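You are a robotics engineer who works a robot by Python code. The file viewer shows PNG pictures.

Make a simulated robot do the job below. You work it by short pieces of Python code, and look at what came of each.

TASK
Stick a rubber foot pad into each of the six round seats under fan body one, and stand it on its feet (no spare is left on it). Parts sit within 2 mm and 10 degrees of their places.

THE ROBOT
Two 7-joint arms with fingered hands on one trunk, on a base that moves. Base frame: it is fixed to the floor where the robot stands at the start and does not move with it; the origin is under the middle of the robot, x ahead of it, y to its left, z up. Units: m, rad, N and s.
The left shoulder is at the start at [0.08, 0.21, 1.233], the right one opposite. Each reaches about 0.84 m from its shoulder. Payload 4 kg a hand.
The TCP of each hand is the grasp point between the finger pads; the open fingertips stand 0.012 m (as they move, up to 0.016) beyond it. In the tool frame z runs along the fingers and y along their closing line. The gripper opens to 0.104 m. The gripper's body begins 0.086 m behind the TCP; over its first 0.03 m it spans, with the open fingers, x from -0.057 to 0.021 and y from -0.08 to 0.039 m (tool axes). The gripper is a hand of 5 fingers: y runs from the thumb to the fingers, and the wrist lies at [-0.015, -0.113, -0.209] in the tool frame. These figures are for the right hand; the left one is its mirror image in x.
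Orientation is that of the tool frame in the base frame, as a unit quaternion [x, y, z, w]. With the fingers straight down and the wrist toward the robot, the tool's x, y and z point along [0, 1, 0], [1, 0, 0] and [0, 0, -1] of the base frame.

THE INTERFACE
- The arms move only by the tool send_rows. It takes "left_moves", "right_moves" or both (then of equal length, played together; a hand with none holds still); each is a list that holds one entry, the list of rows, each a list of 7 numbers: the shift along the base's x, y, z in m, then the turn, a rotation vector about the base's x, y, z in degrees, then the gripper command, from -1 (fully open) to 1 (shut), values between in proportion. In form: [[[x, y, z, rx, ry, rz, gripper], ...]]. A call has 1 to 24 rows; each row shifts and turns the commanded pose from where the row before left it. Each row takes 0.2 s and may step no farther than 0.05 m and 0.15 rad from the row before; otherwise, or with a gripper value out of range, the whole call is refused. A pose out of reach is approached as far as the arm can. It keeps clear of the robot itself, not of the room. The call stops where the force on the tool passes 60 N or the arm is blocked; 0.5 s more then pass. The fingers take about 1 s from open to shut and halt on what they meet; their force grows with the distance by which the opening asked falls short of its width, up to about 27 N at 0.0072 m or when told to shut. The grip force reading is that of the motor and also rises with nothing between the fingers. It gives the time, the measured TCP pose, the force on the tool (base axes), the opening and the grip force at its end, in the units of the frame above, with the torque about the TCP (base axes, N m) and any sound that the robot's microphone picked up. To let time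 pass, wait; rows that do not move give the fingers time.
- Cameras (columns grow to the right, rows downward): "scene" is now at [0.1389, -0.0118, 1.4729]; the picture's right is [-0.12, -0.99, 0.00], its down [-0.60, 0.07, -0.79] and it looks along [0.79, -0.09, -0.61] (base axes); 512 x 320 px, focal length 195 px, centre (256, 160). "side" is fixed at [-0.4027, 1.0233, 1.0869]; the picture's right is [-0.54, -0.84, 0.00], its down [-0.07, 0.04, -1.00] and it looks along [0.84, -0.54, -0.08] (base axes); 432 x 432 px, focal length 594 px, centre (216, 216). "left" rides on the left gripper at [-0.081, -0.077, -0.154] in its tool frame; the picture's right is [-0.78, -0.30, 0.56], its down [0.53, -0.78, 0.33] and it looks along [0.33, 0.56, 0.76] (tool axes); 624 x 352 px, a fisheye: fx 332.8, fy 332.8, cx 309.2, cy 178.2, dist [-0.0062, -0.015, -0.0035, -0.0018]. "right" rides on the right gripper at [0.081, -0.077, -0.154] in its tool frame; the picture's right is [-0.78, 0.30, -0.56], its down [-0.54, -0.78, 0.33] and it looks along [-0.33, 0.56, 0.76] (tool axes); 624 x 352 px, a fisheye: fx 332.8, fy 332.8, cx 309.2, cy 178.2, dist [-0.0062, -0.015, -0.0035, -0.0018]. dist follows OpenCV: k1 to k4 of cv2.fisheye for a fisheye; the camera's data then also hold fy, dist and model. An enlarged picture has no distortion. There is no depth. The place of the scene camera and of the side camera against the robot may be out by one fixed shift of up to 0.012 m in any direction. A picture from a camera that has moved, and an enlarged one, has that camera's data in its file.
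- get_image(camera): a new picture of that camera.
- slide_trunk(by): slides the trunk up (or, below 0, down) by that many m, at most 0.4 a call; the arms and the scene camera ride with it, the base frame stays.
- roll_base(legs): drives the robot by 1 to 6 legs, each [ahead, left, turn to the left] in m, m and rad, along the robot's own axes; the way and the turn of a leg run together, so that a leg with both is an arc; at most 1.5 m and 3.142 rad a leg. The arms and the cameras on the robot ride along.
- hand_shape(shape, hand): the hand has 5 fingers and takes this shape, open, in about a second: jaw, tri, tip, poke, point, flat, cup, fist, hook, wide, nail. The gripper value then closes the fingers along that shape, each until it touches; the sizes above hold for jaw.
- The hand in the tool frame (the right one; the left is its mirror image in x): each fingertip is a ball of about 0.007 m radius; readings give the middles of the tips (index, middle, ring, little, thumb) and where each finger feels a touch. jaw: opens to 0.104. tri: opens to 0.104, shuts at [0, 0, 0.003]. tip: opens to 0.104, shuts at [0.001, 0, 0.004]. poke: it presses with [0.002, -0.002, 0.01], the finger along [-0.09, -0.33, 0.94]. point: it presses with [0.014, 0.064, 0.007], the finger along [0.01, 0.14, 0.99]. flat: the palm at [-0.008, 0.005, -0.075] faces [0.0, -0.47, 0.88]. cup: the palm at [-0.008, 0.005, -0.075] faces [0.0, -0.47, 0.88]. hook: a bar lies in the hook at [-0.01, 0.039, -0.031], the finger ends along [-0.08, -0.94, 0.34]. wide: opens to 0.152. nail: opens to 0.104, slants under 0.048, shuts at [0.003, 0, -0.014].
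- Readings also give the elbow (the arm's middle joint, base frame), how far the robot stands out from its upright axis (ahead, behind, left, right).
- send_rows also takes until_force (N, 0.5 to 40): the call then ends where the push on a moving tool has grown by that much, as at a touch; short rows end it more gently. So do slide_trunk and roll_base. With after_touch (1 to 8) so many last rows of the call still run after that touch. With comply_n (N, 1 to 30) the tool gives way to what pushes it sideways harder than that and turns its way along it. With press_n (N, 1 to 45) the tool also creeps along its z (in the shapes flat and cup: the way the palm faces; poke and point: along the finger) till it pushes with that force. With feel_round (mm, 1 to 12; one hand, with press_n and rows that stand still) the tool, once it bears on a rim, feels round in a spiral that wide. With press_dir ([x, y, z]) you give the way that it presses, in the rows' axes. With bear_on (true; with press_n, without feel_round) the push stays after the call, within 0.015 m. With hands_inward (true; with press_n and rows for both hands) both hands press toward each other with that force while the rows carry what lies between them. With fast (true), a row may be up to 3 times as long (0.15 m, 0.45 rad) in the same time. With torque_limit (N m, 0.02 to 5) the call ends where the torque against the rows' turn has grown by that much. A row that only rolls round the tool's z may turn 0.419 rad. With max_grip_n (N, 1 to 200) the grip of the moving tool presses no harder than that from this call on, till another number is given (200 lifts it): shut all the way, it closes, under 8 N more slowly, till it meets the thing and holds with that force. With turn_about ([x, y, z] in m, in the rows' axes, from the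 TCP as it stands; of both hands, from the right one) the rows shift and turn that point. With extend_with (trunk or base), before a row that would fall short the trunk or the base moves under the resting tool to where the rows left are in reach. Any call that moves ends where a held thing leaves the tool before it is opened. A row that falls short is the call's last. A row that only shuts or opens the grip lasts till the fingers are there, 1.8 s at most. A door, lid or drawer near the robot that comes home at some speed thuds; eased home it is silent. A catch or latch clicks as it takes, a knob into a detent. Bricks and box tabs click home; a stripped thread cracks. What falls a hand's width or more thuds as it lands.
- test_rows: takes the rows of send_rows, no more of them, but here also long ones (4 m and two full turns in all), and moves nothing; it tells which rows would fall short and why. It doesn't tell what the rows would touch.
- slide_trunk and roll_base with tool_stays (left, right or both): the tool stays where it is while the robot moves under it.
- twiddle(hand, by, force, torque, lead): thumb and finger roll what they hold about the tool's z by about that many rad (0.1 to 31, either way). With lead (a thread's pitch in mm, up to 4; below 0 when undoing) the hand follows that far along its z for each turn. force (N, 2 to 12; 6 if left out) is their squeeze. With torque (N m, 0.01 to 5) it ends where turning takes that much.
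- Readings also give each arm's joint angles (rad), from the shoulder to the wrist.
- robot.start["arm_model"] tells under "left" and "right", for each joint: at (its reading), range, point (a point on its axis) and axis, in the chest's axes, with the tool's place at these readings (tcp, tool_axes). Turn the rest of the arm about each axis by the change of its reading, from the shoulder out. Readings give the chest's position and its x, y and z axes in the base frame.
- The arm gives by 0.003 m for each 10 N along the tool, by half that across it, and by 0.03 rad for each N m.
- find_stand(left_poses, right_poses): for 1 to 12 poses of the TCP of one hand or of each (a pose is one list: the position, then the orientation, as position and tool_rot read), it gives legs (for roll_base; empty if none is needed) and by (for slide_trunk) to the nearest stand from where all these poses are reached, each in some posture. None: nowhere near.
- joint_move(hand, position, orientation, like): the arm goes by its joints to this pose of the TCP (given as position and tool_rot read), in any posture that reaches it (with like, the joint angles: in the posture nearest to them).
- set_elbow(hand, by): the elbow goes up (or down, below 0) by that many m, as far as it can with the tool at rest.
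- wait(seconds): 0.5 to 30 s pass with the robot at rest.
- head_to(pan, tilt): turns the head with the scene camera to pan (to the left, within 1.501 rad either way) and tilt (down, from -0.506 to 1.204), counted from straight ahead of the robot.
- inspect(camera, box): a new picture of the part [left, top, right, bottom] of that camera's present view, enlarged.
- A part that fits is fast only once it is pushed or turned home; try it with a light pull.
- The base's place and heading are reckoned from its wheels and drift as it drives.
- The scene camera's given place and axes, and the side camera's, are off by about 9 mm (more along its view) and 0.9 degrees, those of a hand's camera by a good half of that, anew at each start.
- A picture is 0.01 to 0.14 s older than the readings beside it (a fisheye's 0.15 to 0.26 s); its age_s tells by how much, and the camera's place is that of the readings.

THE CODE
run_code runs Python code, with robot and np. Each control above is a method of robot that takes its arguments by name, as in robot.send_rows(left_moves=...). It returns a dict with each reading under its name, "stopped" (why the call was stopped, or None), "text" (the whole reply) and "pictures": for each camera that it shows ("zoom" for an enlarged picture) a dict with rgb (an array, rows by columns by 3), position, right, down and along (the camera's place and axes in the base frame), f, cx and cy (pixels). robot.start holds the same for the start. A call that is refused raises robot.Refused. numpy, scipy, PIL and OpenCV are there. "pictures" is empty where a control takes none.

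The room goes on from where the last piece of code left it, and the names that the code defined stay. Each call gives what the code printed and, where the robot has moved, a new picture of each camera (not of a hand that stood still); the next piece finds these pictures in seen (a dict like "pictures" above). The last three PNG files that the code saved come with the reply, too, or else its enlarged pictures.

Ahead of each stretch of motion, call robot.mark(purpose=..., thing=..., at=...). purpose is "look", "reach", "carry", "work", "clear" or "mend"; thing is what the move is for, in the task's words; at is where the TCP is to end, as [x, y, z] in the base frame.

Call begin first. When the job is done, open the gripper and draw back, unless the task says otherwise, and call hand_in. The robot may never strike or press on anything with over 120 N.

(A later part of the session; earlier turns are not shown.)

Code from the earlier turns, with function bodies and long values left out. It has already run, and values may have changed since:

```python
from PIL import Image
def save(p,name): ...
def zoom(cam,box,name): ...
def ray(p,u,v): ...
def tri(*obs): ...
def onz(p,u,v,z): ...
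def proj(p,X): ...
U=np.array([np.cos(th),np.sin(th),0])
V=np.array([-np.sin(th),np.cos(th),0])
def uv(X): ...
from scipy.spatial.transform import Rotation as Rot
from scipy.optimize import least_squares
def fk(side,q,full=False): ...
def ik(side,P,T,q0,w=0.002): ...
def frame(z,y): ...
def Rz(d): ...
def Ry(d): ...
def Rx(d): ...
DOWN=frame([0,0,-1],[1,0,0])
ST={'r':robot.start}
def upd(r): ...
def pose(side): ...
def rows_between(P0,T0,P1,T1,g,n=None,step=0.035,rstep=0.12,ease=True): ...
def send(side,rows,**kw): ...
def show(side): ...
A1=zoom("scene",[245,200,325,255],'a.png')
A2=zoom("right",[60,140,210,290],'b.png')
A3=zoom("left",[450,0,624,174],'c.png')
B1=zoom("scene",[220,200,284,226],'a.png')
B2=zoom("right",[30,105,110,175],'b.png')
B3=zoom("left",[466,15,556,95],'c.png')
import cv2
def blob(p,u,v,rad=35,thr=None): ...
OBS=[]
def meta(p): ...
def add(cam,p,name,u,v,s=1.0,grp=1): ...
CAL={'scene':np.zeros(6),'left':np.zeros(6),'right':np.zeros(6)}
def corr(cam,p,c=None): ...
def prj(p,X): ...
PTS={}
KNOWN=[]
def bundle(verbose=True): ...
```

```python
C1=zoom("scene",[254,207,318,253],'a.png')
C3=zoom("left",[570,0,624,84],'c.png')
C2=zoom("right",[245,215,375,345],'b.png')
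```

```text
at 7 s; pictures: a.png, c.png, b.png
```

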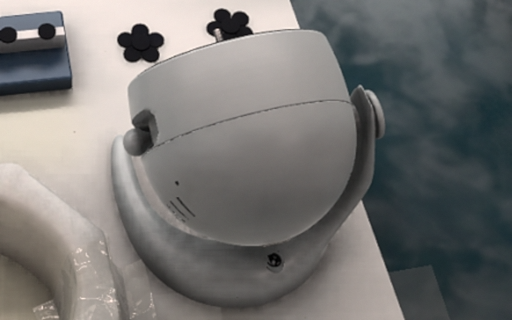

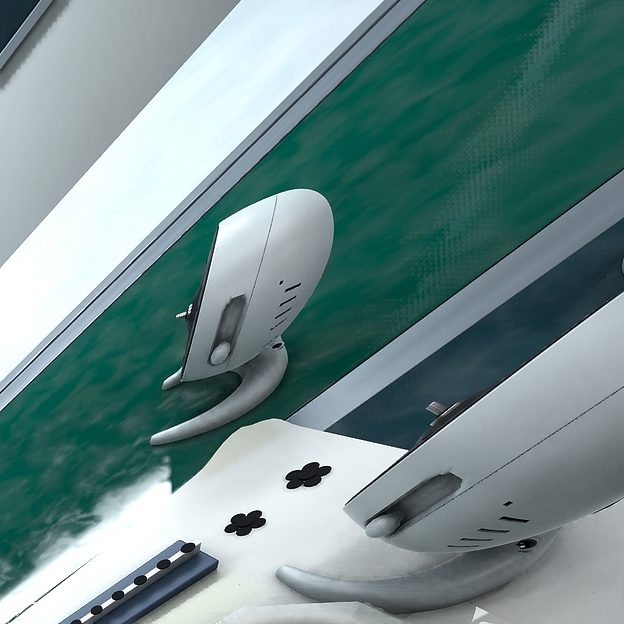

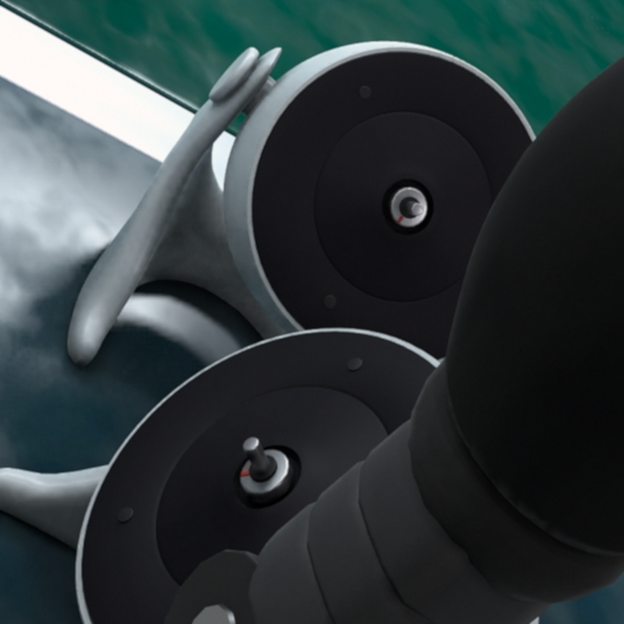

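```python
c1=corr('scene',C1);a2=corr('right',A2);c3=corr('left',C3);a3=corr('left',A3)
seam=[(c1,[(157,145),(200,127),(250,112),(300,102),(330,100),(349,103)]),(a2,[(237,172),(280,168),(340,175),(400,195),(460,228),(510,272),(534,303)]),(c3,[(470,489),(520,456),(580,414),(622,385),(415,524)])]
rim=[(c1,[(131,78),(170,57),(220,41),(270,31),(310,30)]),(c3,[(345,505),(380,478),(420,446),(470,406),(495,387)])]
back=[(c1,[(190,233),(250,246),(300,233),(340,195),(356,150)]),(a2,[(190,270),(207,330),(255,382),(330,411),(400,410),(470,383)])]
def axis(yaw,pit): return np.array([np.cos(pit)*np.cos(yaw),np.cos(pit)*np.sin(yaw),np.sin(pit)])
def circ(c,a,R,n=720):
    e1=np.cross([0,0,1],a);e1/=np.linalg.norm(e1);e2=np.cross(a,e1);t=np.linspace(0,2*np.pi,n)
    return c+R*(np.outer(np.cos(t),e1)+np.outer(np.sin(t),e2))
def dray(p,u,v,X):
    o,d=ray(p,u,v);w=X-o;return np.linalg.norm(w-np.outer(w@d,d),axis=1).min()
def f(x):
    c=x[:3];a=axis(x[3],x[4]);R,B,Lf,Rf,Ls=x[5:]
    r=[]
    X=circ(c,a,R,3000)
    for p,l in seam: r+=[dray(p,u,v,X) for u,v in l]
    X=circ(c+a*Lf,a,Rf,3000)
    for p,l in rim: r+=[dray(p,u,v,X) for u,v in l]
    S=np.eye(3)+(R/B-1)*np.outer(a,a)
    for p,l in back:
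        for u,v in l:
            o,d=ray(p,u,v);o=S@(o-c);d=S@d;d/=np.linalg.norm(d);r.append(np.linalg.norm(o-d*(o@d))-R)
    r+=list(c+a*Ls-PTS['shaft'])
    return np.array(r)*1000
s=least_squares(f,[1.155,0.105,0.857,0.5,0.4,0.053,0.053,0.033,0.046,0.055],x_scale=[.001]*3+[.02]*2+[.001]*5,diff_step=1e-4)
print(s.x,np.degrees(s.x[3:5]),np.round(s.fun,1))
HC=s.x[:3];HA=axis(*s.x[3:5]);HP=s.x.copy();print(uv(HC))
H=0.773
ob=[onz(c1,u,v,H+0.003) for u,v in [(117,137),(111,170),(122,230),(160,280),(220,304),(270,303),(310,275)]]+[onz(a2,u,v,H+0.003) for u,v in [(125,385),(150,450),(220,495),(290,507),(370,492)]]
print(np.array([uv(o) for o in ob]))
print('pivot',uv(tri((c1,378,113),(a2,556,342))[0]),'tip',uv(tri((c1,117,138),(c3,277,571))[0]))
```

```text
[1.1585 0.1083 0.8598 0.429  0.3919 0.0553 0.0524 0.0369 0.0523 0.0541] [24.5784 22.4551] [ 0.1  0.2  0.5  0.6  0.2  0.1  0.2  0.2  0.7  0.4  0.8  2.   0.5  0.8  0.4  0.7  1.   1.   0.4  0.   0.1  0.1  0.3  0.1  0.9  0.7  0.   0.   1.9  0.4  0.4
  0.3  0.6 -1.  -1.  -0.7 -0.4 -0.3 -0.2 -0.2  0.4  0. ]
[ 1.135 -0.255  0.86 ]
[[ 1.196 -0.201  0.776]
 [ 1.175 -0.194  0.776]
 [ 1.138 -0.195  0.776]
 [ 1.108 -0.21   0.776]
 [ 1.091 -0.239  0.776]
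 [ 1.089 -0.265  0.776]
 [ 1.101 -0.29   0.776]
 [ 1.113 -0.208  0.776]
 [ 1.094 -0.228  0.776]
 [ 1.088 -0.255  0.776]
 [ 1.094 -0.277  0.776]
 [ 1.111 -0.298  0.776]]
pivot [ 1.135 -0.324  0.866] tip [ 1.195 -0.201  0.775]
at 7 s; pictures: none, as the robot has not moved
```

```python
D1=zoom("side",[60,110,150,200],'a.png')
D2=zoom("side",[222,125,302,205],'b.png')
D3=zoom("scene",[310,175,450,315],'c.png')
sd=robot.get_image(camera="side")['pictures']['side']
for side,p in (('left',D1),('right',D2)):
    P,T=pose(side)
    print(side,[proj(p,P+T@np.array(t)) for t in ST['r'][side+'_fingertips']],proj(p,P),proj(p,P+T@[0,0,-0.075]), np.linalg.norm(P-p['position'])/p['f'])
nest=[uv(onz(corr('scene',robot.get_image(camera='scene')['pictures']['scene']),u,v,0.813)) for u,v in [(214,258),(269,255),(226,251),(258,251),(242,236),(243,264),(243,232),(243,277)]]
print(np.array(nest))
```

```text
left [array([123.5, 387.6]), array([ 95.5, 390.2]), array([ 68.5, 383.7]), array([ 46.6, 347.5]), array([264.2, 392.4])] [186.8 385.8] [184.4 236.3] 0.0005141871125562787
right [array([ 30.3, 233.2]), array([ 46.4, 234.2]), array([ 65.9, 227. ]), array([107.3, 201.8]), array([242.6, 385. ])] [125.2 328.4] [179.8 212.7] 0.0005648976876215691
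[[ 1.075 -0.005  0.813]
 [ 1.063 -0.189  0.813]
 [ 1.094 -0.045  0.813]
 [ 1.081 -0.154  0.813]
 [ 1.144 -0.103  0.813]
 [ 1.044 -0.1    0.813]
 [ 1.159 -0.107  0.813]
 [ 1.005 -0.097  0.813]]
at 7 s; pictures: a.png, b.png, c.png
```

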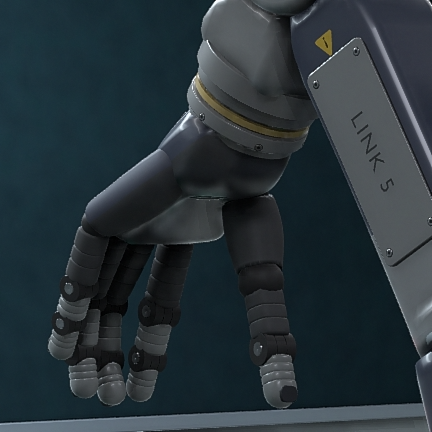

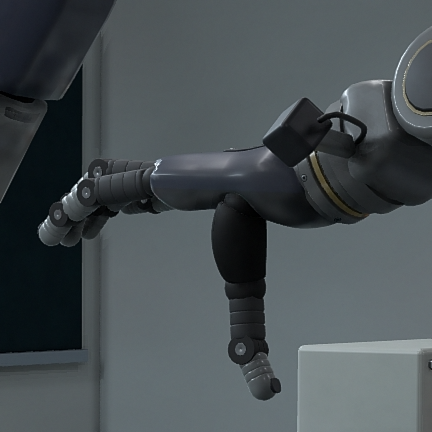

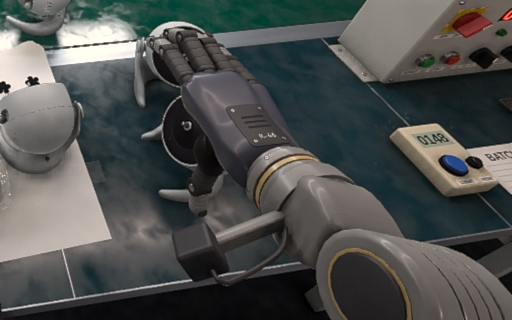

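```python
H=0.773
W=np.c_[U,V,[0,0,1]]
def w(u,v,z): return W@np.array([u,v,z])
def chest():
    r=ST['r'];return np.array(r['chest position']),np.array(r['chest axes']).T
def ikw(side,P,T,q0):
    C,A=chest();q,e=ik(side,A.T@(P-C),A.T@T,q0);pts=fk(side,q,1)[2]@A.T+C;return q,e,pts
def seg(a,b,r0,r1,n=6): return [np.r_[np.array(a)*(1-t)+np.array(b)*t,r0*(1-t)+r1*t] for t in np.linspace(0,1,n)]
parts={}
parts['thumb']=seg([0,-.084,-.015],[.002,-.065,-.027],.008,.010)+seg([.002,-.065,-.027],[.004,-.05,-.057],.010,.011)+seg([.004,-.05,-.057],[.008,-.028,-.093],.012,.016)
for nm,x0,x1,dy,dz in [('index',.0067,.010,0,0),('middle',-.0113,-.010,.002,.002),('ring',-.028,-.03,.002,-.002),('little',-.045,-.048,-.005,-.02)]:
    parts[nm]=seg([x0,.0815+dy,-.0145+dz],[x0,.081+dy,-.028+dz],.007,.009,3)+seg([x0,.081+dy,-.028+dz],[x0,.068+dy,-.0486+dz*.7],.009,.009,4)+seg([x0,.068+dy,-.0486+dz*.7],[x1,.027+dy,-.08+dz*.3],.009,.01)
parts['palm']=sum([seg([x,.02,-.088],[x*.6-.006,-.035,-.122],.016,.026) for x in (.006,-.016,-.042)],[])
parts['wrist']=seg([-.015,-.045,-.125],[-.015,-.113,-.209],.04,.05)
parts['cam']=seg([.081,-.077,-.16],[.081,-.077,-.16],.028,.028,1)
parts={k:np.array(v) for k,v in parts.items()}
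FY=np.degrees(HP[3]);FM=Rz(FY)   # fan frame: x = facing, y = left
def d_fan(X):
    d=X-HC;ax=d@HA;rad=np.linalg.norm(d-np.outer(ax,HA),axis=1)
    dh=np.where(ax<0,np.linalg.norm(d,axis=1)-.055,np.hypot(np.maximum(rad-(.0553-.1*np.clip(ax,0,.04)),0),np.maximum(ax-.04,0))+np.minimum(np.maximum(rad-.055,ax-.04),0))
    L=d@FM
    yk=np.array(seg([0,-.066,.004],[-.012,-.062,-.035],.012,.012)+seg([-.012,-.062,-.035],[-.03,-.035,-.066],.012,.018)+seg([-.012,-.062,-.035],[.02,-.055,-.074],.012,.012))
    t=np.radians(np.linspace(40,320,40));bs=np.c_[.012+.05*np.cos(t),.05*np.sin(t),-.076+0*t,.013+0*t]
    f=lambda S:(np.linalg.norm(L[:,None]-S[None,:,:3],axis=2)-S[None,:,3]).min(1)
    return dh,f(yk),f(bs),np.linalg.norm(X-PTS['knob'],axis=1)-.006
NC=w(1.08,-0.10,0)
def d_nest(X): return np.hypot(np.maximum(np.linalg.norm((X-NC)[:,:2],axis=1)-.092,0),np.maximum(X[:,2]-.813,0))
def clear(P,T):
    o={}
    for k,S in parts.items():
        X=P+S[:,:3]@T.T
        o[k]=np.array([(d-S[:,3]).min() for d in (*d_fan(X),d_nest(X),X[:,2]-H)])*1000
    return o
def grasp(gam,beta,psi,cen=(-0.009,0.0,0.006)):
    T=FM@Rz(-psi)@Ry(beta)@frame([1,0,0],[0,-np.cos(np.radians(gam)),np.sin(np.radians(gam))])
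    return HC-T@np.array(cen),T
for g in [(35,28,5),(42,30,8),(42,25,0)]:
    P,T=grasp(*g);print(g,uv(P),'axial x,y,z',HA@T,'up',T[2])
    for k,v in clear(P,T).items():print('  ',k,v.round(0))
    q,e,pts=ikw('right',P,T,np.array(ST['r']['right_joint angles']));print(q.round(2),e,uv(pts[3]),uv(pts[5]))
```

```text
(35, 28, 5) [ 1.133 -0.25   0.869] axial x,y,z [0.6765 0.3754 0.6336] up [ 0.7233  0.5064 -0.4695]
   thumb [ 9. 85. 42. 36. 13. 53.]
   index [ 21.  40. 119. 107. 128. 142.]
   middle [ 21.  26. 107. 111. 125. 129.]
   ring [ 25.  20. 100. 118. 124. 117.]
   little [ 32.  29.  96. 126. 121. 103.]
   palm [ 25.  76.  92. 103.  75.  87.]
   wrist [ 44. 103.  93. 101.  58.  76.]
   cam [121. 206. 183. 157. 123. 163.]
[ 1.26 -0.56 -1.1   1.45  0.54  0.52 -0.16] 0.0001291951320831856 [ 0.622 -0.15   0.985] [ 0.91  -0.172  0.899]
(42, 30, 8) [ 1.134 -0.249  0.869] axial x,y,z [0.6719 0.4319 0.6016] up [ 0.6436  0.5795 -0.5   ]
   thumb [ 9. 82. 36. 37.  6. 46.]
   index [ 20.  47. 124. 104. 126. 147.]
   middle [ 21.  33. 113. 109. 125. 136.]
   ring [ 25.  26. 106. 116. 125. 123.]
   little [ 32.  33. 101. 125. 123. 110.]
   palm [ 25.  78.  97. 100.  76.  90.]
   wrist [ 44. 104.  94. 100.  57.  75.]
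   cam [121. 205. 180. 154. 115. 155.]
[ 1.27 -0.57 -1.11  1.44  0.49  0.53 -0.24] 0.0001305165737650776 [ 0.624 -0.149  0.985] [ 0.911 -0.169  0.898]
(42, 25, 0) [ 1.132 -0.249  0.868] axial x,y,z [0.5475 0.493  0.6762] up [ 0.6735  0.6064 -0.4226]
   thumb [ 9. 76. 33. 43.  3. 43.]
   index [ 19.  48. 121. 108. 127. 142.]
   middle [ 21.  34. 111. 112. 127. 130.]
   ring [ 25.  25. 102. 120. 129. 117.]
   little [ 32.  28.  95. 129. 128. 103.]
   palm [ 25.  70.  90. 105.  79.  79.]
   wrist [ 44.  93.  87. 107.  60.  55.]
   cam [121. 196. 175. 160. 105. 143.]
[ 0.18 -0.17 -0.53  1.44  1.14  0.76 -0.39] 0.0001297381264960797 [ 0.622 -0.302  0.941] [ 0.898 -0.202  0.878]
at 7 s; pictures: none, as the robot has not moved
```

```python
PG,TG=grasp(35,28,8,cen=(-0.008,0.003,0.004))
Pp=PG-0.05*TG[:,2]
P0,T0=pose('right')
def path_rows(poses,g):
    rows=[]
    for i in range(1,len(poses)):
        (Pa,Ta),(Pb,Tb)=poses[i-1],poses[i]
        gi=g[i-1] if np.ndim(g) else g
        rows.append(list(map(float,np.r_[Pb-Pa,np.degrees(Rot.from_matrix(Tb@Ta.T).as_rotvec()),gi])))
    return rows
def slerp(T0,T1,s): return Rot.from_rotvec(Rot.from_matrix(T1@T0.T).as_rotvec()*s).as_matrix()@T0
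def bez(ps,s):
    ps=[np.array(p,float) for p in ps]
    while len(ps)>1: ps=[a*(1-s)+b*s for a,b in zip(ps[:-1],ps[1:])]
    return ps[0]
def ease(n):
    w_=np.ones(n)
    if n>=4:w_[0]=w_[-1]=.5
    return np.r_[0,np.cumsum(w_)/w_.sum()]
ps=[(bez([P0,Pp-0.04*TG[:,2]+[0,0,0.02],Pp],s),slerp(T0,TG,s)) for s in ease(11)]
for P,T in ps: print(uv(P),{k:int(v.min()) for k,v in clear(P,T).items()})
rows=path_rows(ps,-1);print(np.round(rows,3))
t=robot.test_rows(right_moves=[rows]);print(t['text'])
```

```text
[ 1.009 -0.357  1.031] {'thumb': 207, 'index': 191, 'middle': 197, 'ring': 208, 'little': 229, 'palm': 243, 'wrist': 267, 'cam': 301}
[ 1.014 -0.346  1.021] {'thumb': 191, 'index': 180, 'middle': 185, 'ring': 196, 'little': 217, 'palm': 230, 'wrist': 253, 'cam': 289}
[ 1.023 -0.326  1.002] {'thumb': 162, 'index': 159, 'middle': 164, 'ring': 174, 'little': 193, 'palm': 207, 'wrist': 226, 'cam': 268}
[ 1.031 -0.309  0.984] {'thumb': 137, 'index': 141, 'middle': 144, 'ring': 152, 'little': 171, 'palm': 185, 'wrist': 202, 'cam': 250}
[ 1.04  -0.293  0.967] {'thumb': 116, 'index': 123, 'middle': 125, 'ring': 133, 'little': 150, 'palm': 165, 'wrist': 181, 'cam': 233}
[ 1.048 -0.28   0.951] {'thumb': 98, 'index': 107, 'middle': 108, 'ring': 114, 'little': 131, 'palm': 146, 'wrist': 161, 'cam': 219}
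[ 1.056 -0.269  0.937] {'thumb': 84, 'index': 92, 'middle': 92, 'ring': 98, 'little': 113, 'palm': 130, 'wrist': 144, 'cam': 205}
[ 1.064 -0.26   0.924] {'thumb': 72, 'index': 78, 'middle': 78, 'ring': 83, 'little': 97, 'palm': 114, 'wrist': 130, 'cam': 188}
[ 1.072 -0.253  0.913] {'thumb': 54, 'index': 66, 'middle': 65, 'ring': 70, 'little': 83, 'palm': 100, 'wrist': 117, 'cam': 173}
[ 1.079 -0.249  0.903] {'thumb': 42, 'index': 55, 'middle': 54, 'ring': 59, 'little': 71, 'palm': 88, 'wrist': 105, 'cam': 160}
[ 1.087 -0.247  0.893] {'thumb': 35, 'index': 46, 'middle': 45, 'ring': 50, 'little': 62, 'palm': 77, 'wrist': 93, 'cam': 150}
[ 1.09  -0.247  0.889] {'thumb': 32, 'index': 43, 'middle': 42, 'ring': 46, 'little': 58, 'palm': 72, 'wrist': 84, 'cam': 145}
[[ 0.001  0.012 -0.01   2.357 -0.817 -1.971 -1.   ]
 [ 0.002  0.022 -0.019  4.713 -1.634 -3.942 -1.   ]
 [ 0.003  0.02  -0.018  4.713 -1.634 -3.942 -1.   ]
 [ 0.003  0.017 -0.017  4.713 -1.634 -3.942 -1.   ]
 [ 0.004  0.015 -0.015  4.713 -1.634 -3.942 -1.   ]
 [ 0.004  0.013 -0.014  4.713 -1.634 -3.942 -1.   ]
 [ 0.005  0.011 -0.013  4.713 -1.634 -3.942 -1.   ]
 [ 0.005  0.009 -0.012  4.713 -1.634 -3.942 -1.   ]
 [ 0.006  0.006 -0.01   4.713 -1.634 -3.942 -1.   ]
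 [ 0.006  0.004 -0.009  4.713 -1.634 -3.942 -1.   ]
 [ 0.003  0.001 -0.004  2.357 -0.817 -1.971 -1.   ]]
every row is in reach
right fingertips at the last pose, as now bent (base frame): [[1.144, 0.045, 0.941], [1.142, 0.033, 0.929], [1.135, 0.02, 0.919], [1.112, 0.009, 0.913], [1.06, 0.158, 0.854]]
at 7 s; pictures: scene, side
```

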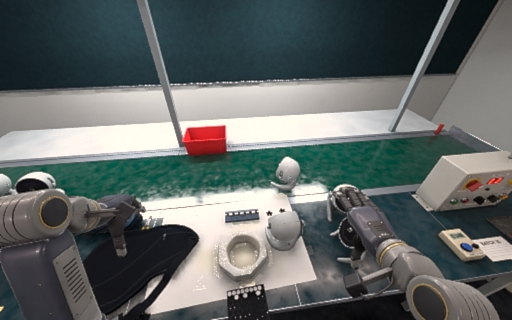

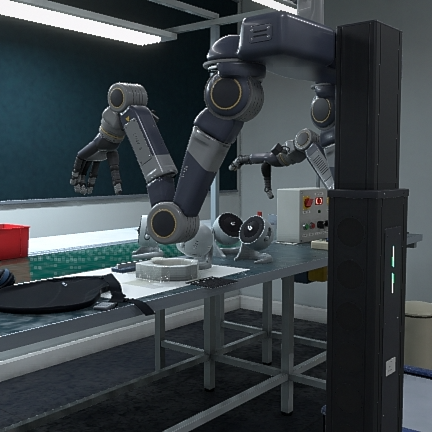

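```python
CEN=np.array([-0.008,0.003,0.004])
def flip_path(Pg,Tg,cen,Ch,al,n=26,top=0.985):
    ax=Rz(18+al)@np.array([1.,0,0]);C0=Pg+Tg@cen
    out=[]
    for s in ease(n):
        T=Rot.from_rotvec(ax*np.pi*s).as_matrix()@Tg
        Cc=bez([C0,np.r_[C0[:2]*.6+Ch[:2]*.4,top+.02],np.r_[Ch[:2],top+.02],Ch],s)
        out.append((Cc-T@cen,T))
    return out
for al in (-10,0,10):
    Ch=w(1.0,-0.26,0.89)
    fp=flip_path(PG+[0,0,0.05],TG,CEN,Ch,al,n=12)
    rows=path_rows([pose('right'),(Pp,TG),(PG,TG)]+fp,-1)
    t=robot.test_rows(right_moves=[rows]);print(al,t['text'][:300])
    q=np.array(ST['r']['right_joint angles'])
    for P,T in [ps[3],ps[6],ps[9],(PG,TG)]+fp[::2]:
        q,e,pts=ikw('right',P,T,q);print('  ',q.round(2),round(e,4),uv(pts[3]),uv(pts[5]))
    P,T=fp[-1];print({k:(uv((P+S[:,:3]@T.T).mean(0)),round(((P+S[:,:3]@T.T)[:,2]-S[:,3]).min(),3)) for k,S in parts.items()})
q=np.array(ST['r']['left_joint angles'])
for i in (0,5):
    q,e,pts=ikw('left',PTS['pad%d'%i]-[0,0,.01],Rz(18)@DOWN,q);print(q.round(2),e,uv(pts[3]),uv(pts[5]))
```

```text
-10 right hand would fall short: row 15 (row 15: joint 7 at its end (1 is at the shoulder); short by 0.008 m and 0.07 rad; another posture of the arm reaches the last pose; with extend_with the robot looks for a place from which the rows are in reach)
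right fingertips at the last pose, as now bent (base
   [ 0.46 -0.54 -0.32  2.34  0.06 -0.54 -0.04] 0.0001 [ 0.536 -0.234  0.985] [ 0.813 -0.304  1.079]
   [ 0.89 -0.76 -0.69  2.04  0.02 -0.02 -0.06] 0.0 [ 0.544 -0.142  1.027] [ 0.829 -0.235  1.001]
   [ 1.11 -0.81 -0.84  1.73  0.12  0.37  0.01] 0.0 [ 0.577 -0.109  1.035] [ 0.855 -0.179  0.942]
   [ 1.42 -0.72 -1.06  1.41  0.16  0.54  0.07] 0.0 [ 0.643 -0.106  1.013] [ 0.915 -0.158  0.896]
   [ 1.41 -0.82 -1.06  1.58  0.13  0.43 -0.  ] 0.0 [ 0.638 -0.084  1.036] [ 0.915 -0.158  0.946]
   [ 1.35 -0.96 -0.99  1.84  0.3   0.14  0.16] 0.0 [ 0.619 -0.063  1.069] [ 0.888 -0.179  1.   ]
   [ 1.34 -1.1  -0.86  2.09  0.51 -0.26  0.42] 0.0 [ 0.614 -0.042  1.109] [ 0.849 -0.216  1.039]
   [ 1.34 -1.12 -0.66  2.2   0.77 -0.66  0.78] 0.0 [ 0.617 -0.038  1.116] [ 0.811 -0.253  1.036]
   [ 1.34 -1.04 -0.43  2.12  1.11 -0.98  1.11] 0.0 [ 0.622 -0.046  1.098] [ 0.781 -0.279  0.994]
   [ 1.36 -0.94 -0.29  1.88  1.41 -1.23  1.39] 0.0 [ 0.634 -0.058  1.071] [ 0.763 -0.285  0.922]
   [ 1.4  -0.83 -0.27  1.61  1.59 -1.38  1.58] 0.0 [ 0.647 -0.074  1.046] [ 0.76  -0.276  0.854]
{'thumb': (array([ 0.929, -0.295,  0.889]), np.float64(0.833)), 'index': (array([ 0.992, -0.214,  0.824]), np.float64(0.813)), 'middle': (array([ 0.991, -0.201,  0.838]), np.float64(0.825)), 'ring': (array([ 0.985, -0.189,  0.849]), np.float64(0.836)), 'little': (array([ 0.968, -0.178,  0.859]), np.float64(0.846)), 'palm': (array([ 0.902, -0.231,  0.851]), np.float64(0.812)), 'wrist': (array([ 0.813, -0.264,  0.856]), np.float64(0.804)), 'cam': (array([ 0.838, -0.328,  0.789]), np.float64(0.761))}
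0 every row is in reach
right fingertips at the last pose, as now bent (base frame): [[1.024, 0.119, 0.831], [1.015, 0.128, 0.843], [1.002, 0.134, 0.853], [0.977, 0.129, 0.86], [1.023, -0.022, 0.919]]
   [ 0.46 -0.54 -0.32  2.34  0.06 -0.54 -0.04] 0.0001 [ 0.536 -0.234  0.985] [ 0.813 -0.304  1.079]
   [ 0.89 -0.76 -0.69  2.04  0.02 -0.02 -0.06] 0.0 [ 0.544 -0.142  1.027] [ 0.829 -0.235  1.001]
   [ 1.11 -0.81 -0.84  1.73  0.12  0.37  0.01] 0.0 [ 0.577 -0.109  1.035] [ 0.855 -0.179  0.942]
   [ 1.42 -0.72 -1.06  1.41  0.16  0.54  0.07] 0.0 [ 0.643 -0.106  1.013] [ 0.915 -0.158  0.896]
   [ 1.41 -0.82 -1.06  1.58  0.13  0.43 -0.  ] 0.0 [ 0.638 -0.084  1.036] [ 0.915 -0.158  0.946]
   [ 1.42 -1.04 -0.99  1.88  0.24  0.04  0.1 ] 0.0 [ 0.635 -0.046  1.092] [ 0.892 -0.183  1.016]
   [ 1.45 -1.13 -0.95  2.17  0.04 -0.51  0.72] 0.0001 [ 0.641 -0.033  1.116] [ 0.859 -0.235  1.072]
   [ 1.57 -1.07 -0.8   2.3   0.34 -1.08  0.98] 0.0 [ 0.678 -0.035  1.103] [ 0.827 -0.294  1.076]
   [ 1.74 -0.94 -0.58  2.2   0.68 -1.57  1.26] 0.0 [ 0.724 -0.054  1.071] [ 0.801 -0.342  1.028]
   [ 1.85 -0.81 -0.43  1.9   0.94 -1.84  1.54] 0.0 [ 0.746 -0.082  1.04 ] [ 0.784 -0.363  0.938]
   [ 1.85 -0.69 -0.37  1.58  1.12 -1.91  1.74] 0.0 [ 0.741 -0.106  1.014] [ 0.78  -0.357  0.854]
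{'thumb': (array([ 0.945, -0.317,  0.889]), np.float64(0.833)), 'index': (array([ 0.977, -0.22 ,  0.824]), np.float64(0.813)), 'middle': (array([ 0.971, -0.208,  0.838]), np.float64(0.825)), 'ring': (array([ 0.962, -0.198,  0.849]), np.float64(0.836)), 'little': (array([ 0.942, -0.194,  0.859]), np.float64(0.846)), 'palm': (array([ 0.898, -0.266,  0.851]), np.float64(0.812)), 'wrist': (array([ 0.826, -0.327,  0.856]), np.float64(0.804)), 'cam': (array([ 0.871, -0.38 ,  0.789]), np.float64(0.761))}
10 every row is in reach
right fingertips at the last pose, as now bent (base frame): [[1.005, 0.113, 0.831], [0.994, 0.118, 0.843], [0.98, 0.12, 0.853], [0.957, 0.106, 0.86], [1.052, -0.02, 0.919]]
   [ 0.46 -0.54 -0.32  2.34  0.06 -0.54 -0.04] 0.0001 [ 0.536 -0.234  0.985] [ 0.813 -0.304  1.079]
   [ 0.89 -0.76 -0.69  2.04  0.02 -0.02 -0.06] 0.0 [ 0.544 -0.142  1.027] [ 0.829 -0.235  1.001]
   [ 1.11 -0.81 -0.84  1.73  0.12  0.37  0.01] 0.0 [ 0.577 -0.109  1.035] [ 0.855 -0.179  0.942]
   [ 1.42 -0.72 -1.06  1.41  0.16  0.54  0.07] 0.0 [ 0.643 -0.106  1.013] [ 0.915 -0.158  0.896]
   [ 1.41 -0.82 -1.06  1.58  0.13  0.43 -0.  ] 0.0 [ 0.638 -0.084  1.036] [ 0.915 -0.158  0.946]
   [ 1.49 -1.13 -1.    1.91  0.16 -0.04  0.04] 0.0 [ 0.653 -0.031  1.116] [ 0.897 -0.186  1.032]
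   [ 1.56 -1.13 -1.09  2.21 -0.25 -0.76  0.82] 0.0001 [ 0.671 -0.03   1.114] [ 0.875 -0.251  1.103]
   [ 1.85 -1.02 -1.07  2.3  -0.   -1.48  1.02] 0.0001 [ 0.746 -0.05   1.084] [ 0.857 -0.328  1.112]
   [ 1.85 -0.62 -0.89  2.16  0.58 -1.85  1.56] 0.0001 [ 0.726 -0.124  0.996] [ 0.842 -0.395  1.058]
   [ 1.83 -0.5  -0.69  1.82  0.96 -1.99  1.8 ] 0.0 [ 0.719 -0.151  0.977] [ 0.831 -0.429  0.953]
   [ 1.77 -0.4  -0.6   1.46  1.2  -1.99  1.93] 0.0 [ 0.706 -0.174  0.964] [ 0.826 -0.426  0.854]
{'thumb': (array([ 0.968, -0.332,  0.889]), np.float64(0.833)), 'index': (array([ 0.964, -0.23 ,  0.824]), np.float64(0.813)), 'middle': (array([ 0.955, -0.221,  0.838]), np.float64(0.825)), 'ring': (array([ 0.943, -0.215,  0.849]), np.float64(0.836)), 'little': (array([ 0.923, -0.218,  0.859]), np.float64(0.846)), 'palm': (array([ 0.906, -0.301,  0.851]), np.float64(0.812)), 'wrist': (array([ 0.859, -0.383,  0.856]), np.float64(0.804)), 'cam': (array([ 0.92 , -0.417,  0.789]), np.float64(0.761))}
[-0.19  0.7  -0.27  0.84 -0.12 -0.94  0.5 ] 6.593545184900896e-05 [0.869 0.085 0.992] [ 1.145 -0.035  0.997]
[-0.45  0.93 -0.31  0.46 -0.21 -0.86  0.81] 3.7645265475227043e-05 [0.9   0.019 1.039] [ 1.144 -0.152  0.998]
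at 7 s; pictures: scene, side
```

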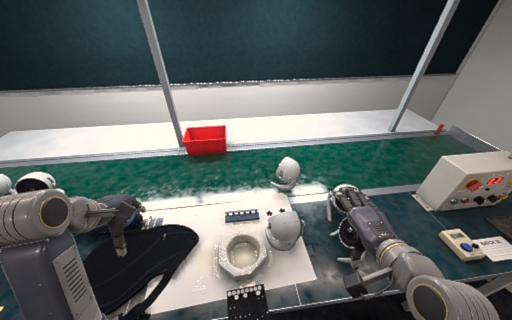

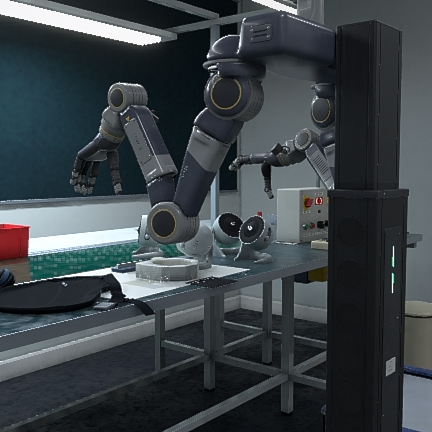

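```python
robot.mark(purpose="reach",thing="fan body one",at=list(map(float,PG)))
r=send('right',path_rows(ps,-1))
show('right');print(uv(r['right_elbow']),pose('right')[0]-Pp,r['chest position'])
E1=zoom("scene",[225,195,365,320],'a.png')
```

```text
right {'position': [1.1129, 0.1024, 0.8887], 'tool_rot': [0.773, 0.373, 0.506, 0.084], 'wrist_force': [0.1, -0.7, -0.1], 'ft_torque': [0.01, 0.03, 0.0], 'opening': 0.1516, 'grip_force': 0.2, 'shape': 'wide', 'fingertips': [[0.0067, 0.0815, -0.0145], [-0.0113, 0.0833, -0.0127], [-0.0281, 0.0844, -0.0168], [-0.0451, 0.0768, -0.0381], [-0.0004, -0.0842, -0.0149]], 'joint angles': [0.438, -0.295, -0.848, 1.599, -1.824, -0.96, 2.532], 'elbow': [0.6493, -0.0782, 0.9489]}
[ 0.593 -0.275  0.949] [-0.0001  0.0003 -0.0007] [0.6137, 0.1009, 1.2327]
at 11 s; pictures: scene, right, side, a.png
```

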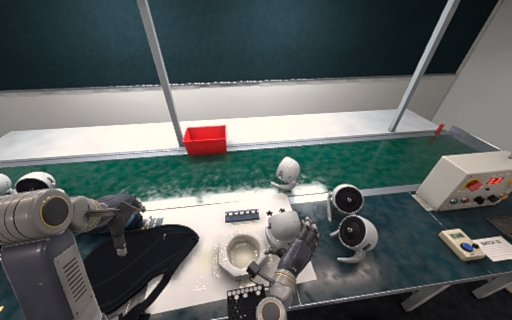

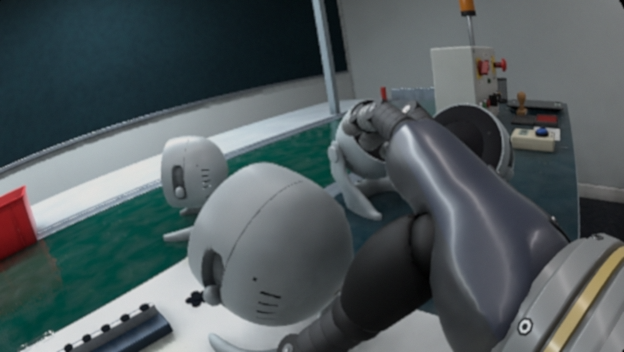

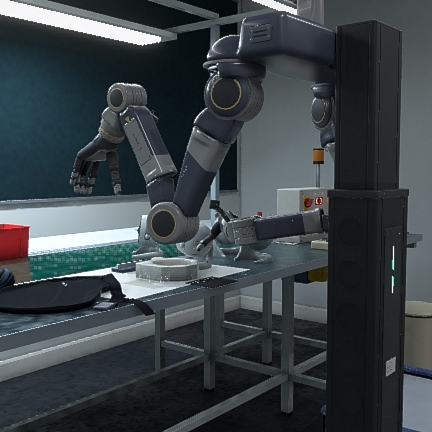

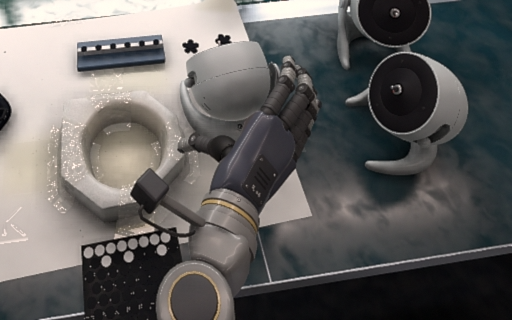

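```python
from PIL import ImageDraw
E2=zoom("right",[170,150,372,352],'b.png')
E3=zoom("right",[50,285,215,352],'c.png')
def overlay(p,cam,Xs,name,col=(255,0,0),r=1):
    im=Image.fromarray(np.array(p['rgb']).astype('uint8'));d=ImageDraw.Draw(im);q=corr(cam,p)
    for X in Xs:
        u,v=prj(q,X);d.ellipse([u-r,v-r,u+r,v+r],fill=col)
    im.save(name)
overlay(E2,'right',list(circ(HC,HA,HP[5],60))+list(circ(HC+HA*HP[7],HA,HP[8],60))+[PTS['led'],PTS['knob']],'b.png')
overlay(E3,'right',[PTS['pad%d'%i] for i in range(6)],'c.png')
print(prj(corr('right',E2),PTS['led']))
```

```text
[284.3464 360.08  ]
at 11 s; pictures: b.png, c.png
```

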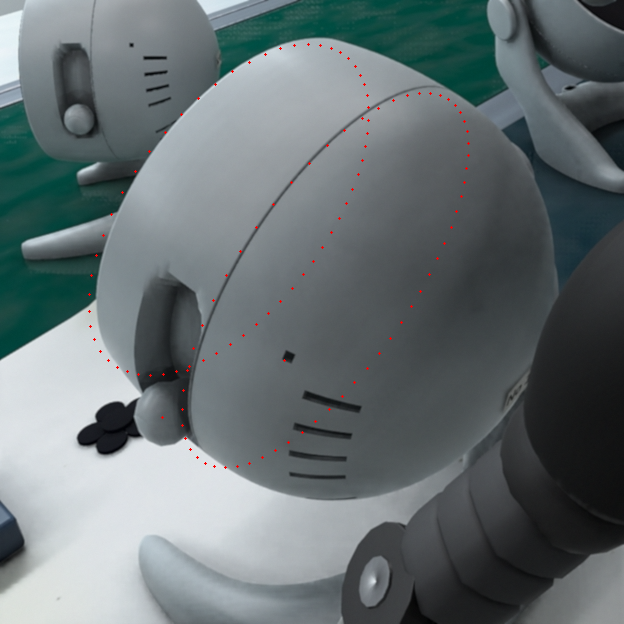

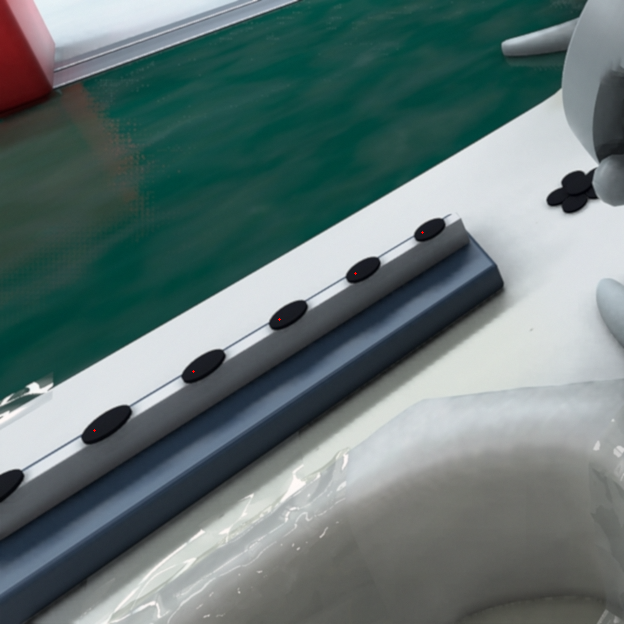

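```python
add('right',E2,'led',289,356.5,1.5);add('right',E2,'knob',163,415,4);add('right',E3,'fl1',577,182,4)
for i,(u,v) in zip(range(1,6),[(107,424),(203,365),(288,314),(363,268),(429,229)]):
    x=blob(E3,u,v,32);add('right',E3,'pad%d'%i,x[0],x[1],1.5)
old={k:v.copy() for k,v in PTS.items()}
s=bundle();print({k:(PTS[k]-old[k]).round(4) for k in ('led','knob','jack','pad0','pad5')})
dC=(PTS['led']-old['led']+PTS['jack']-old['jack'])/2;HC=HC+dC
PG,TG=grasp(35,28,8,cen=(-0.008,0.003,0.004))
P0,T0=pose('right')
r=send('right',rows_between(P0,T0,PG,TG,-1,n=4),until_force=3)
show('right')
F1=zoom("right",[150,60,442,352],'a.png')
F2=zoom("scene",[245,195,335,265],'b.png')
```

```text
rms 0.2669377401263394 max 0.9797096197879228
scene [-0.0013  0.0056 -0.0021 -0.0054  0.0007 -0.0024]
left [ 0.0003 -0.0016  0.0017 -0.0024  0.0006 -0.0012]
right [ 0.0009  0.0014 -0.0039 -0.0059 -0.0006  0.0032]
{'led': array([-0.0006, -0.0008, -0.0021]), 'knob': array([-0.0009, -0.0003, -0.0019]), 'jack': array([-0.0008, -0.0012, -0.003 ]), 'pad0': array([-0.0003, -0.0005, -0.0024]), 'pad5': array([-0.0001, -0.0009, -0.003 ])}
right {'position': [1.1551, 0.1158, 0.8636], 'tool_rot': [0.772, 0.37, 0.511, 0.079], 'wrist_force': [-0.1, -0.1, 0.9], 'ft_torque': [0.09, 0.13, -0.03], 'opening': 0.1516, 'grip_force': 0.1, 'shape': 'wide', 'fingertips': [[0.0067, 0.0815, -0.0145], [-0.0113, 0.0833, -0.0127], [-0.0281, 0.0844, -0.0168], [-0.0451, 0.0768, -0.0381], [-0.0004, -0.0842, -0.0149]], 'touch': [None, None, None, None, [-0.0042, -0.0932, -0.0158]], 'joint angles': [0.464, -0.077, -0.967, 1.41, -1.672, -1.047, 2.588], 'elbow': [0.7152, -0.0873, 0.9326]}
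at 14 s; pictures: scene, right, side, a.png, b.png
```

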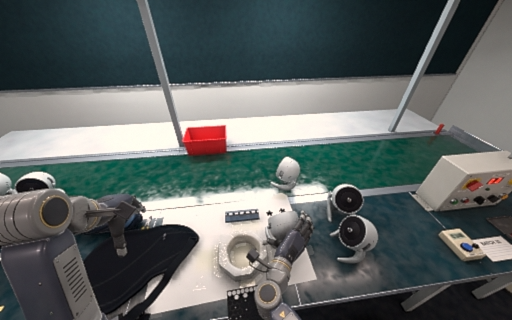

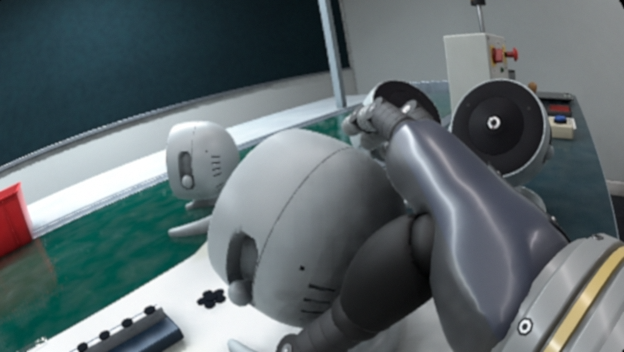

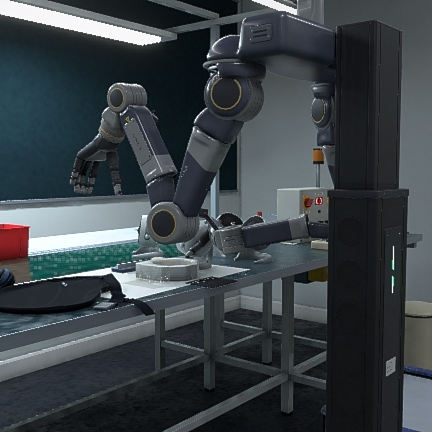

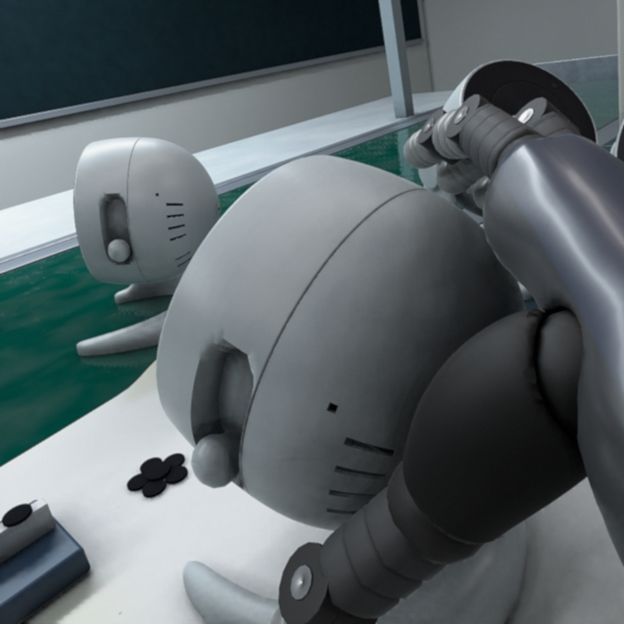

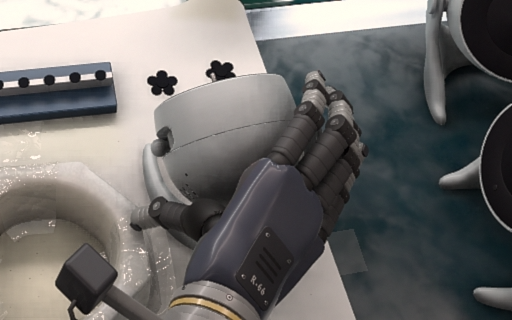

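```python
r=send('right',[[0,0,0,0,0,0,1]],max_grip_n=7)
show('right')
F3=zoom("right",[150,60,442,352],'a.png')
F4=zoom("scene",[245,195,335,265],'b.png')
```

```text
right {'position': [1.1566, 0.1137, 0.8632], 'tool_rot': [0.771, 0.37, 0.511, 0.082], 'wrist_force': [1.3, -0.7, 1.4], 'mean force': [0.16, -0.58, 0.67], 'ft_torque': [-0.02, -0.08, -0.07], 'opening': 0.1136, 'grip_force': 6.6, 'shape': 'wide', 'fingertips': [[0.0062, 0.066, -0.0022], [-0.0104, 0.0606, 0.0035], [-0.0284, 0.0654, -0.0026], [-0.0438, 0.0575, -0.0195], [-0.0006, -0.0585, 0.0009]], 'touch': [[0.0055, 0.0595, -0.0005], [-0.012, 0.0569, 0.0025], [-0.025, 0.0601, -0.0074], None, [0.001, -0.051, -0.0019]], 'joint angles': [0.463, -0.075, -0.967, 1.407, -1.677, -1.051, 2.59], 'elbow': [0.7162, -0.0866, 0.9309]}
at 17 s; pictures: scene, right, side, a.png, b.png
```

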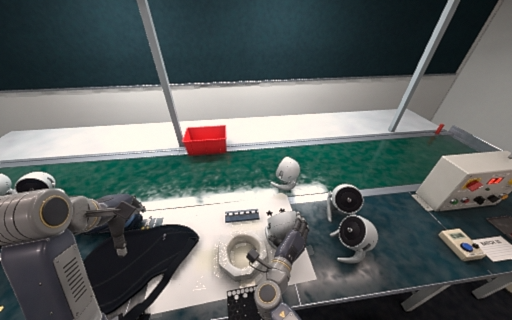

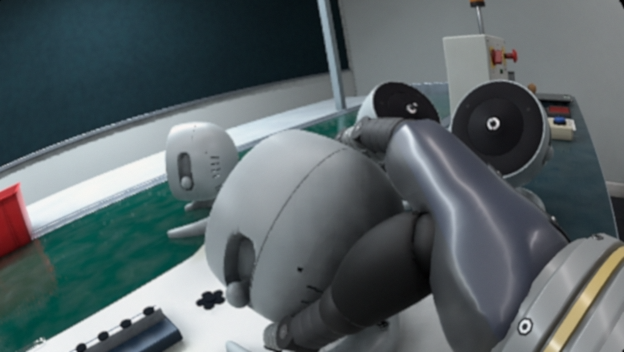

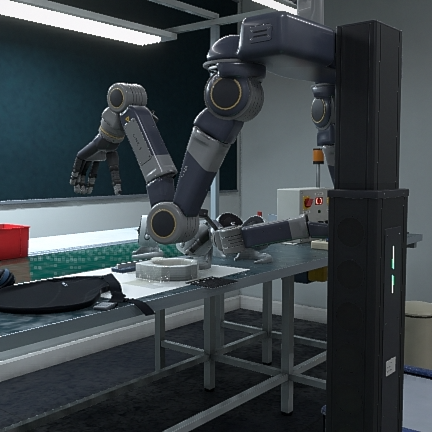

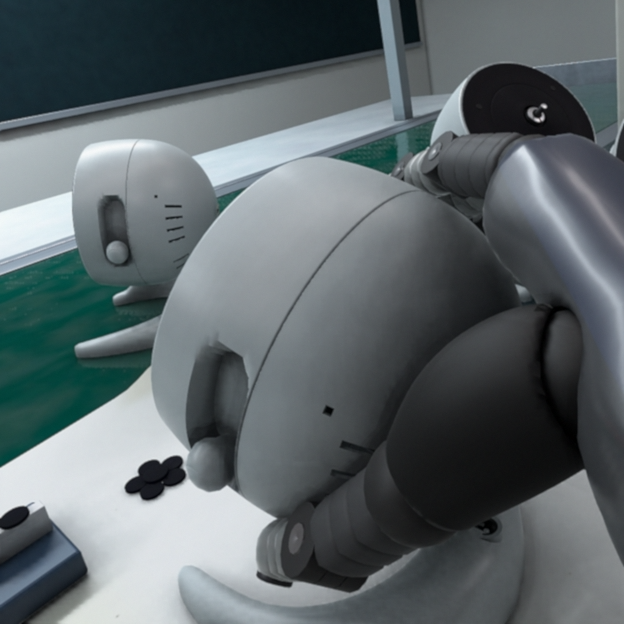

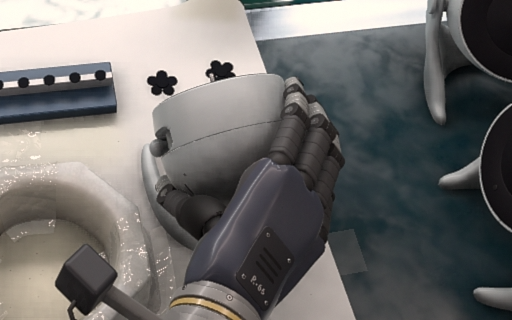

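```python
r=send('right',[[0,0,0,0,0,0,1]]*2,max_grip_n=200)
show('right')
PG1,TG1=pose('right')
F5=zoom("right",[150,60,442,352],'a.png')
def dark(p,u,v,rad=8):
    im=np.array(p['rgb']).astype(float).mean(2);s=im[v-rad:v+rad+1,u-rad:u+rad+1];bg=np.median(s);wt=np.clip(bg-s-8,0,None)
    yy,xx=np.mgrid[v-rad:v+rad+1,u-rad:u+rad+1];return (wt*xx).sum()/wt.sum(),(wt*yy).sum()/wt.sum()
print(dark(F3,328,411,12),dark(F5,328,411,14))
```

```text
right {'position': [1.1564, 0.1141, 0.8617], 'tool_rot': [0.771, 0.371, 0.511, 0.081], 'wrist_force': [-1.0, 0.8, 0.2], 'mean force': [-0.24, -0.77, 0.5], 'ft_torque': [-0.07, -0.06, -0.03], 'opening': 0.1009, 'grip_force': 26.8, 'shape': 'wide', 'fingertips': [[0.0058, 0.065, -0.0023], [-0.0104, 0.0606, 0.0035], [-0.0285, 0.065, -0.0018], [-0.0438, 0.0575, -0.0195], [0.0, -0.0556, 0.0019]], 'touch': [[0.0055, 0.0611, 0.0008], [-0.0107, 0.0575, 0.003], [-0.0254, 0.0602, -0.0057], None, [0.0002, -0.0503, -0.0025]], 'joint angles': [0.463, -0.075, -0.969, 1.407, -1.679, -1.051, 2.592], 'elbow': [0.7162, -0.0866, 0.9309]}
(np.float64(328.03391509793465), np.float64(410.3099611310114)) (np.float64(326.9552815332046), np.float64(407.08535135938195))
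at 18 s; pictures: scene, right, side, a.png
```

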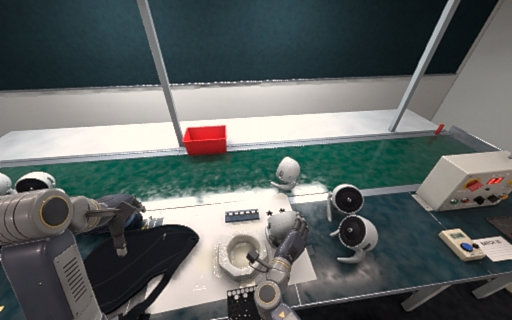

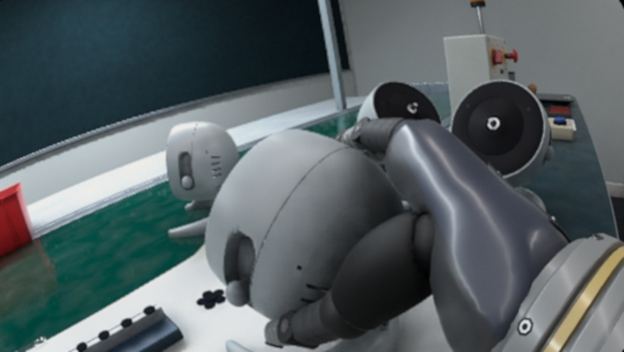

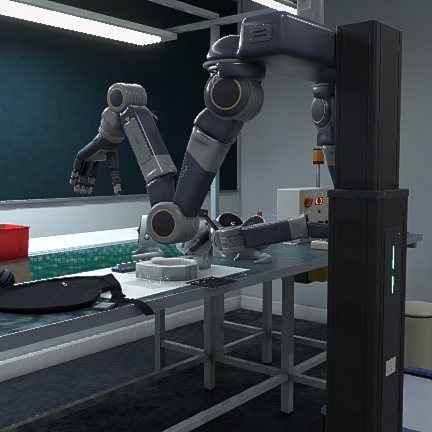

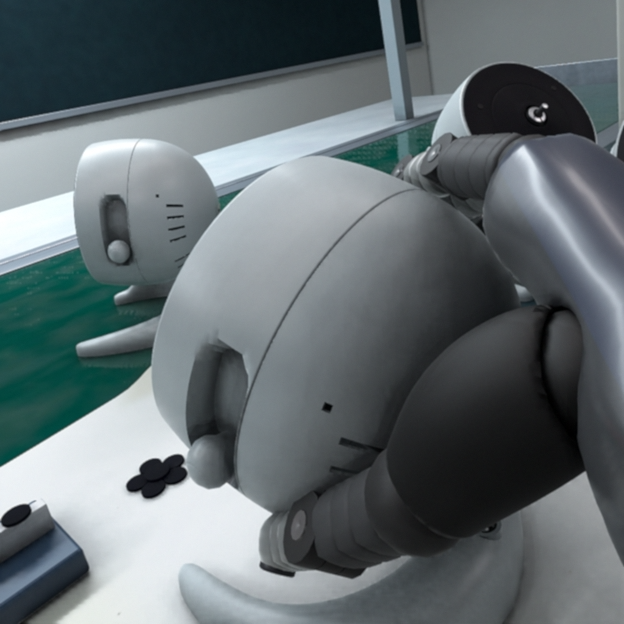

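```python
robot.mark(purpose="carry",thing="fan body one",at=list(map(float,w(1.0,-0.25,0.93))))
r=send('right',[[0,0,z,0,0,0,1] for z in (0.006,0.012,0.018,0.018)])
show('right')
F6=zoom("right",[150,60,442,352],'a.png')
print(dark(F6,328,411,18))
CEN=TG1.T@(HC-PG1);print(CEN)
P0,T0=pose('right')
for al in (-5,0,5,10):
    fp=flip_path(P0,T0,CEN,w(1.0,-0.25,0.925),al,n=24)
    t=robot.test_rows(right_moves=[path_rows(fp,1)]);print(al,t['text'][:250])
```

```text
right {'position': [1.1561, 0.1147, 0.916], 'tool_rot': [0.772, 0.371, 0.51, 0.079], 'wrist_force': [-0.4, -0.1, -3.2], 'ft_torque': [0.03, 0.02, 0.02], 'opening': 0.1009, 'grip_force': 27.4, 'shape': 'wide', 'fingertips': [[0.0046, 0.0651, -0.0007], [-0.0123, 0.0612, 0.003], [-0.0285, 0.065, -0.0018], [-0.0438, 0.0575, -0.0195], [-0.0013, -0.0555, 0.0024]], 'touch': [[0.0061, 0.0596, 0.0006], [-0.0112, 0.057, 0.0045], [-0.0262, 0.0601, -0.0054], None, [0.0005, -0.0505, -0.0004]], 'joint angles': [0.457, -0.094, -0.962, 1.599, -1.583, -1.038, 2.379], 'elbow': [0.7076, -0.0869, 0.9369]}
(np.float64(326.96999307532514), np.float64(409.35000384704165))
[-0.0074  0.0034  0.0015]
-5 right hand would fall short: row 23, 24 (row 23: joint 1, 7 at its end (1 is at the shoulder); short by 0.004 m and 0.052 rad; another posture of the arm reaches the last pose; with extend_with the robot looks for a place from which the rows are in r
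0 every row is in reach
right fingertips at the last pose, as now bent (base frame): [[1.032, 0.118, 0.886], [1.026, 0.122, 0.902], [1.013, 0.131, 0.909], [0.99, 0.127, 0.916], [1.033, 0.017, 0.952]]
5 every row is in reach
right fingertips at the last pose, as now bent (base frame): [[1.023, 0.117, 0.885], [1.017, 0.121, 0.902], [1.002, 0.127, 0.909], [0.981, 0.119, 0.916], [1.043, 0.018, 0.952]]
10 every row is in reach
right fingertips at the last pose, as now bent (base frame): [[1.015, 0.116, 0.886], [1.008, 0.119, 0.902], [0.993, 0.122, 0.909], [0.973, 0.11, 0.916], [1.051, 0.022, 0.953]]
at 19 s; pictures: scene, right, side, a.png
```

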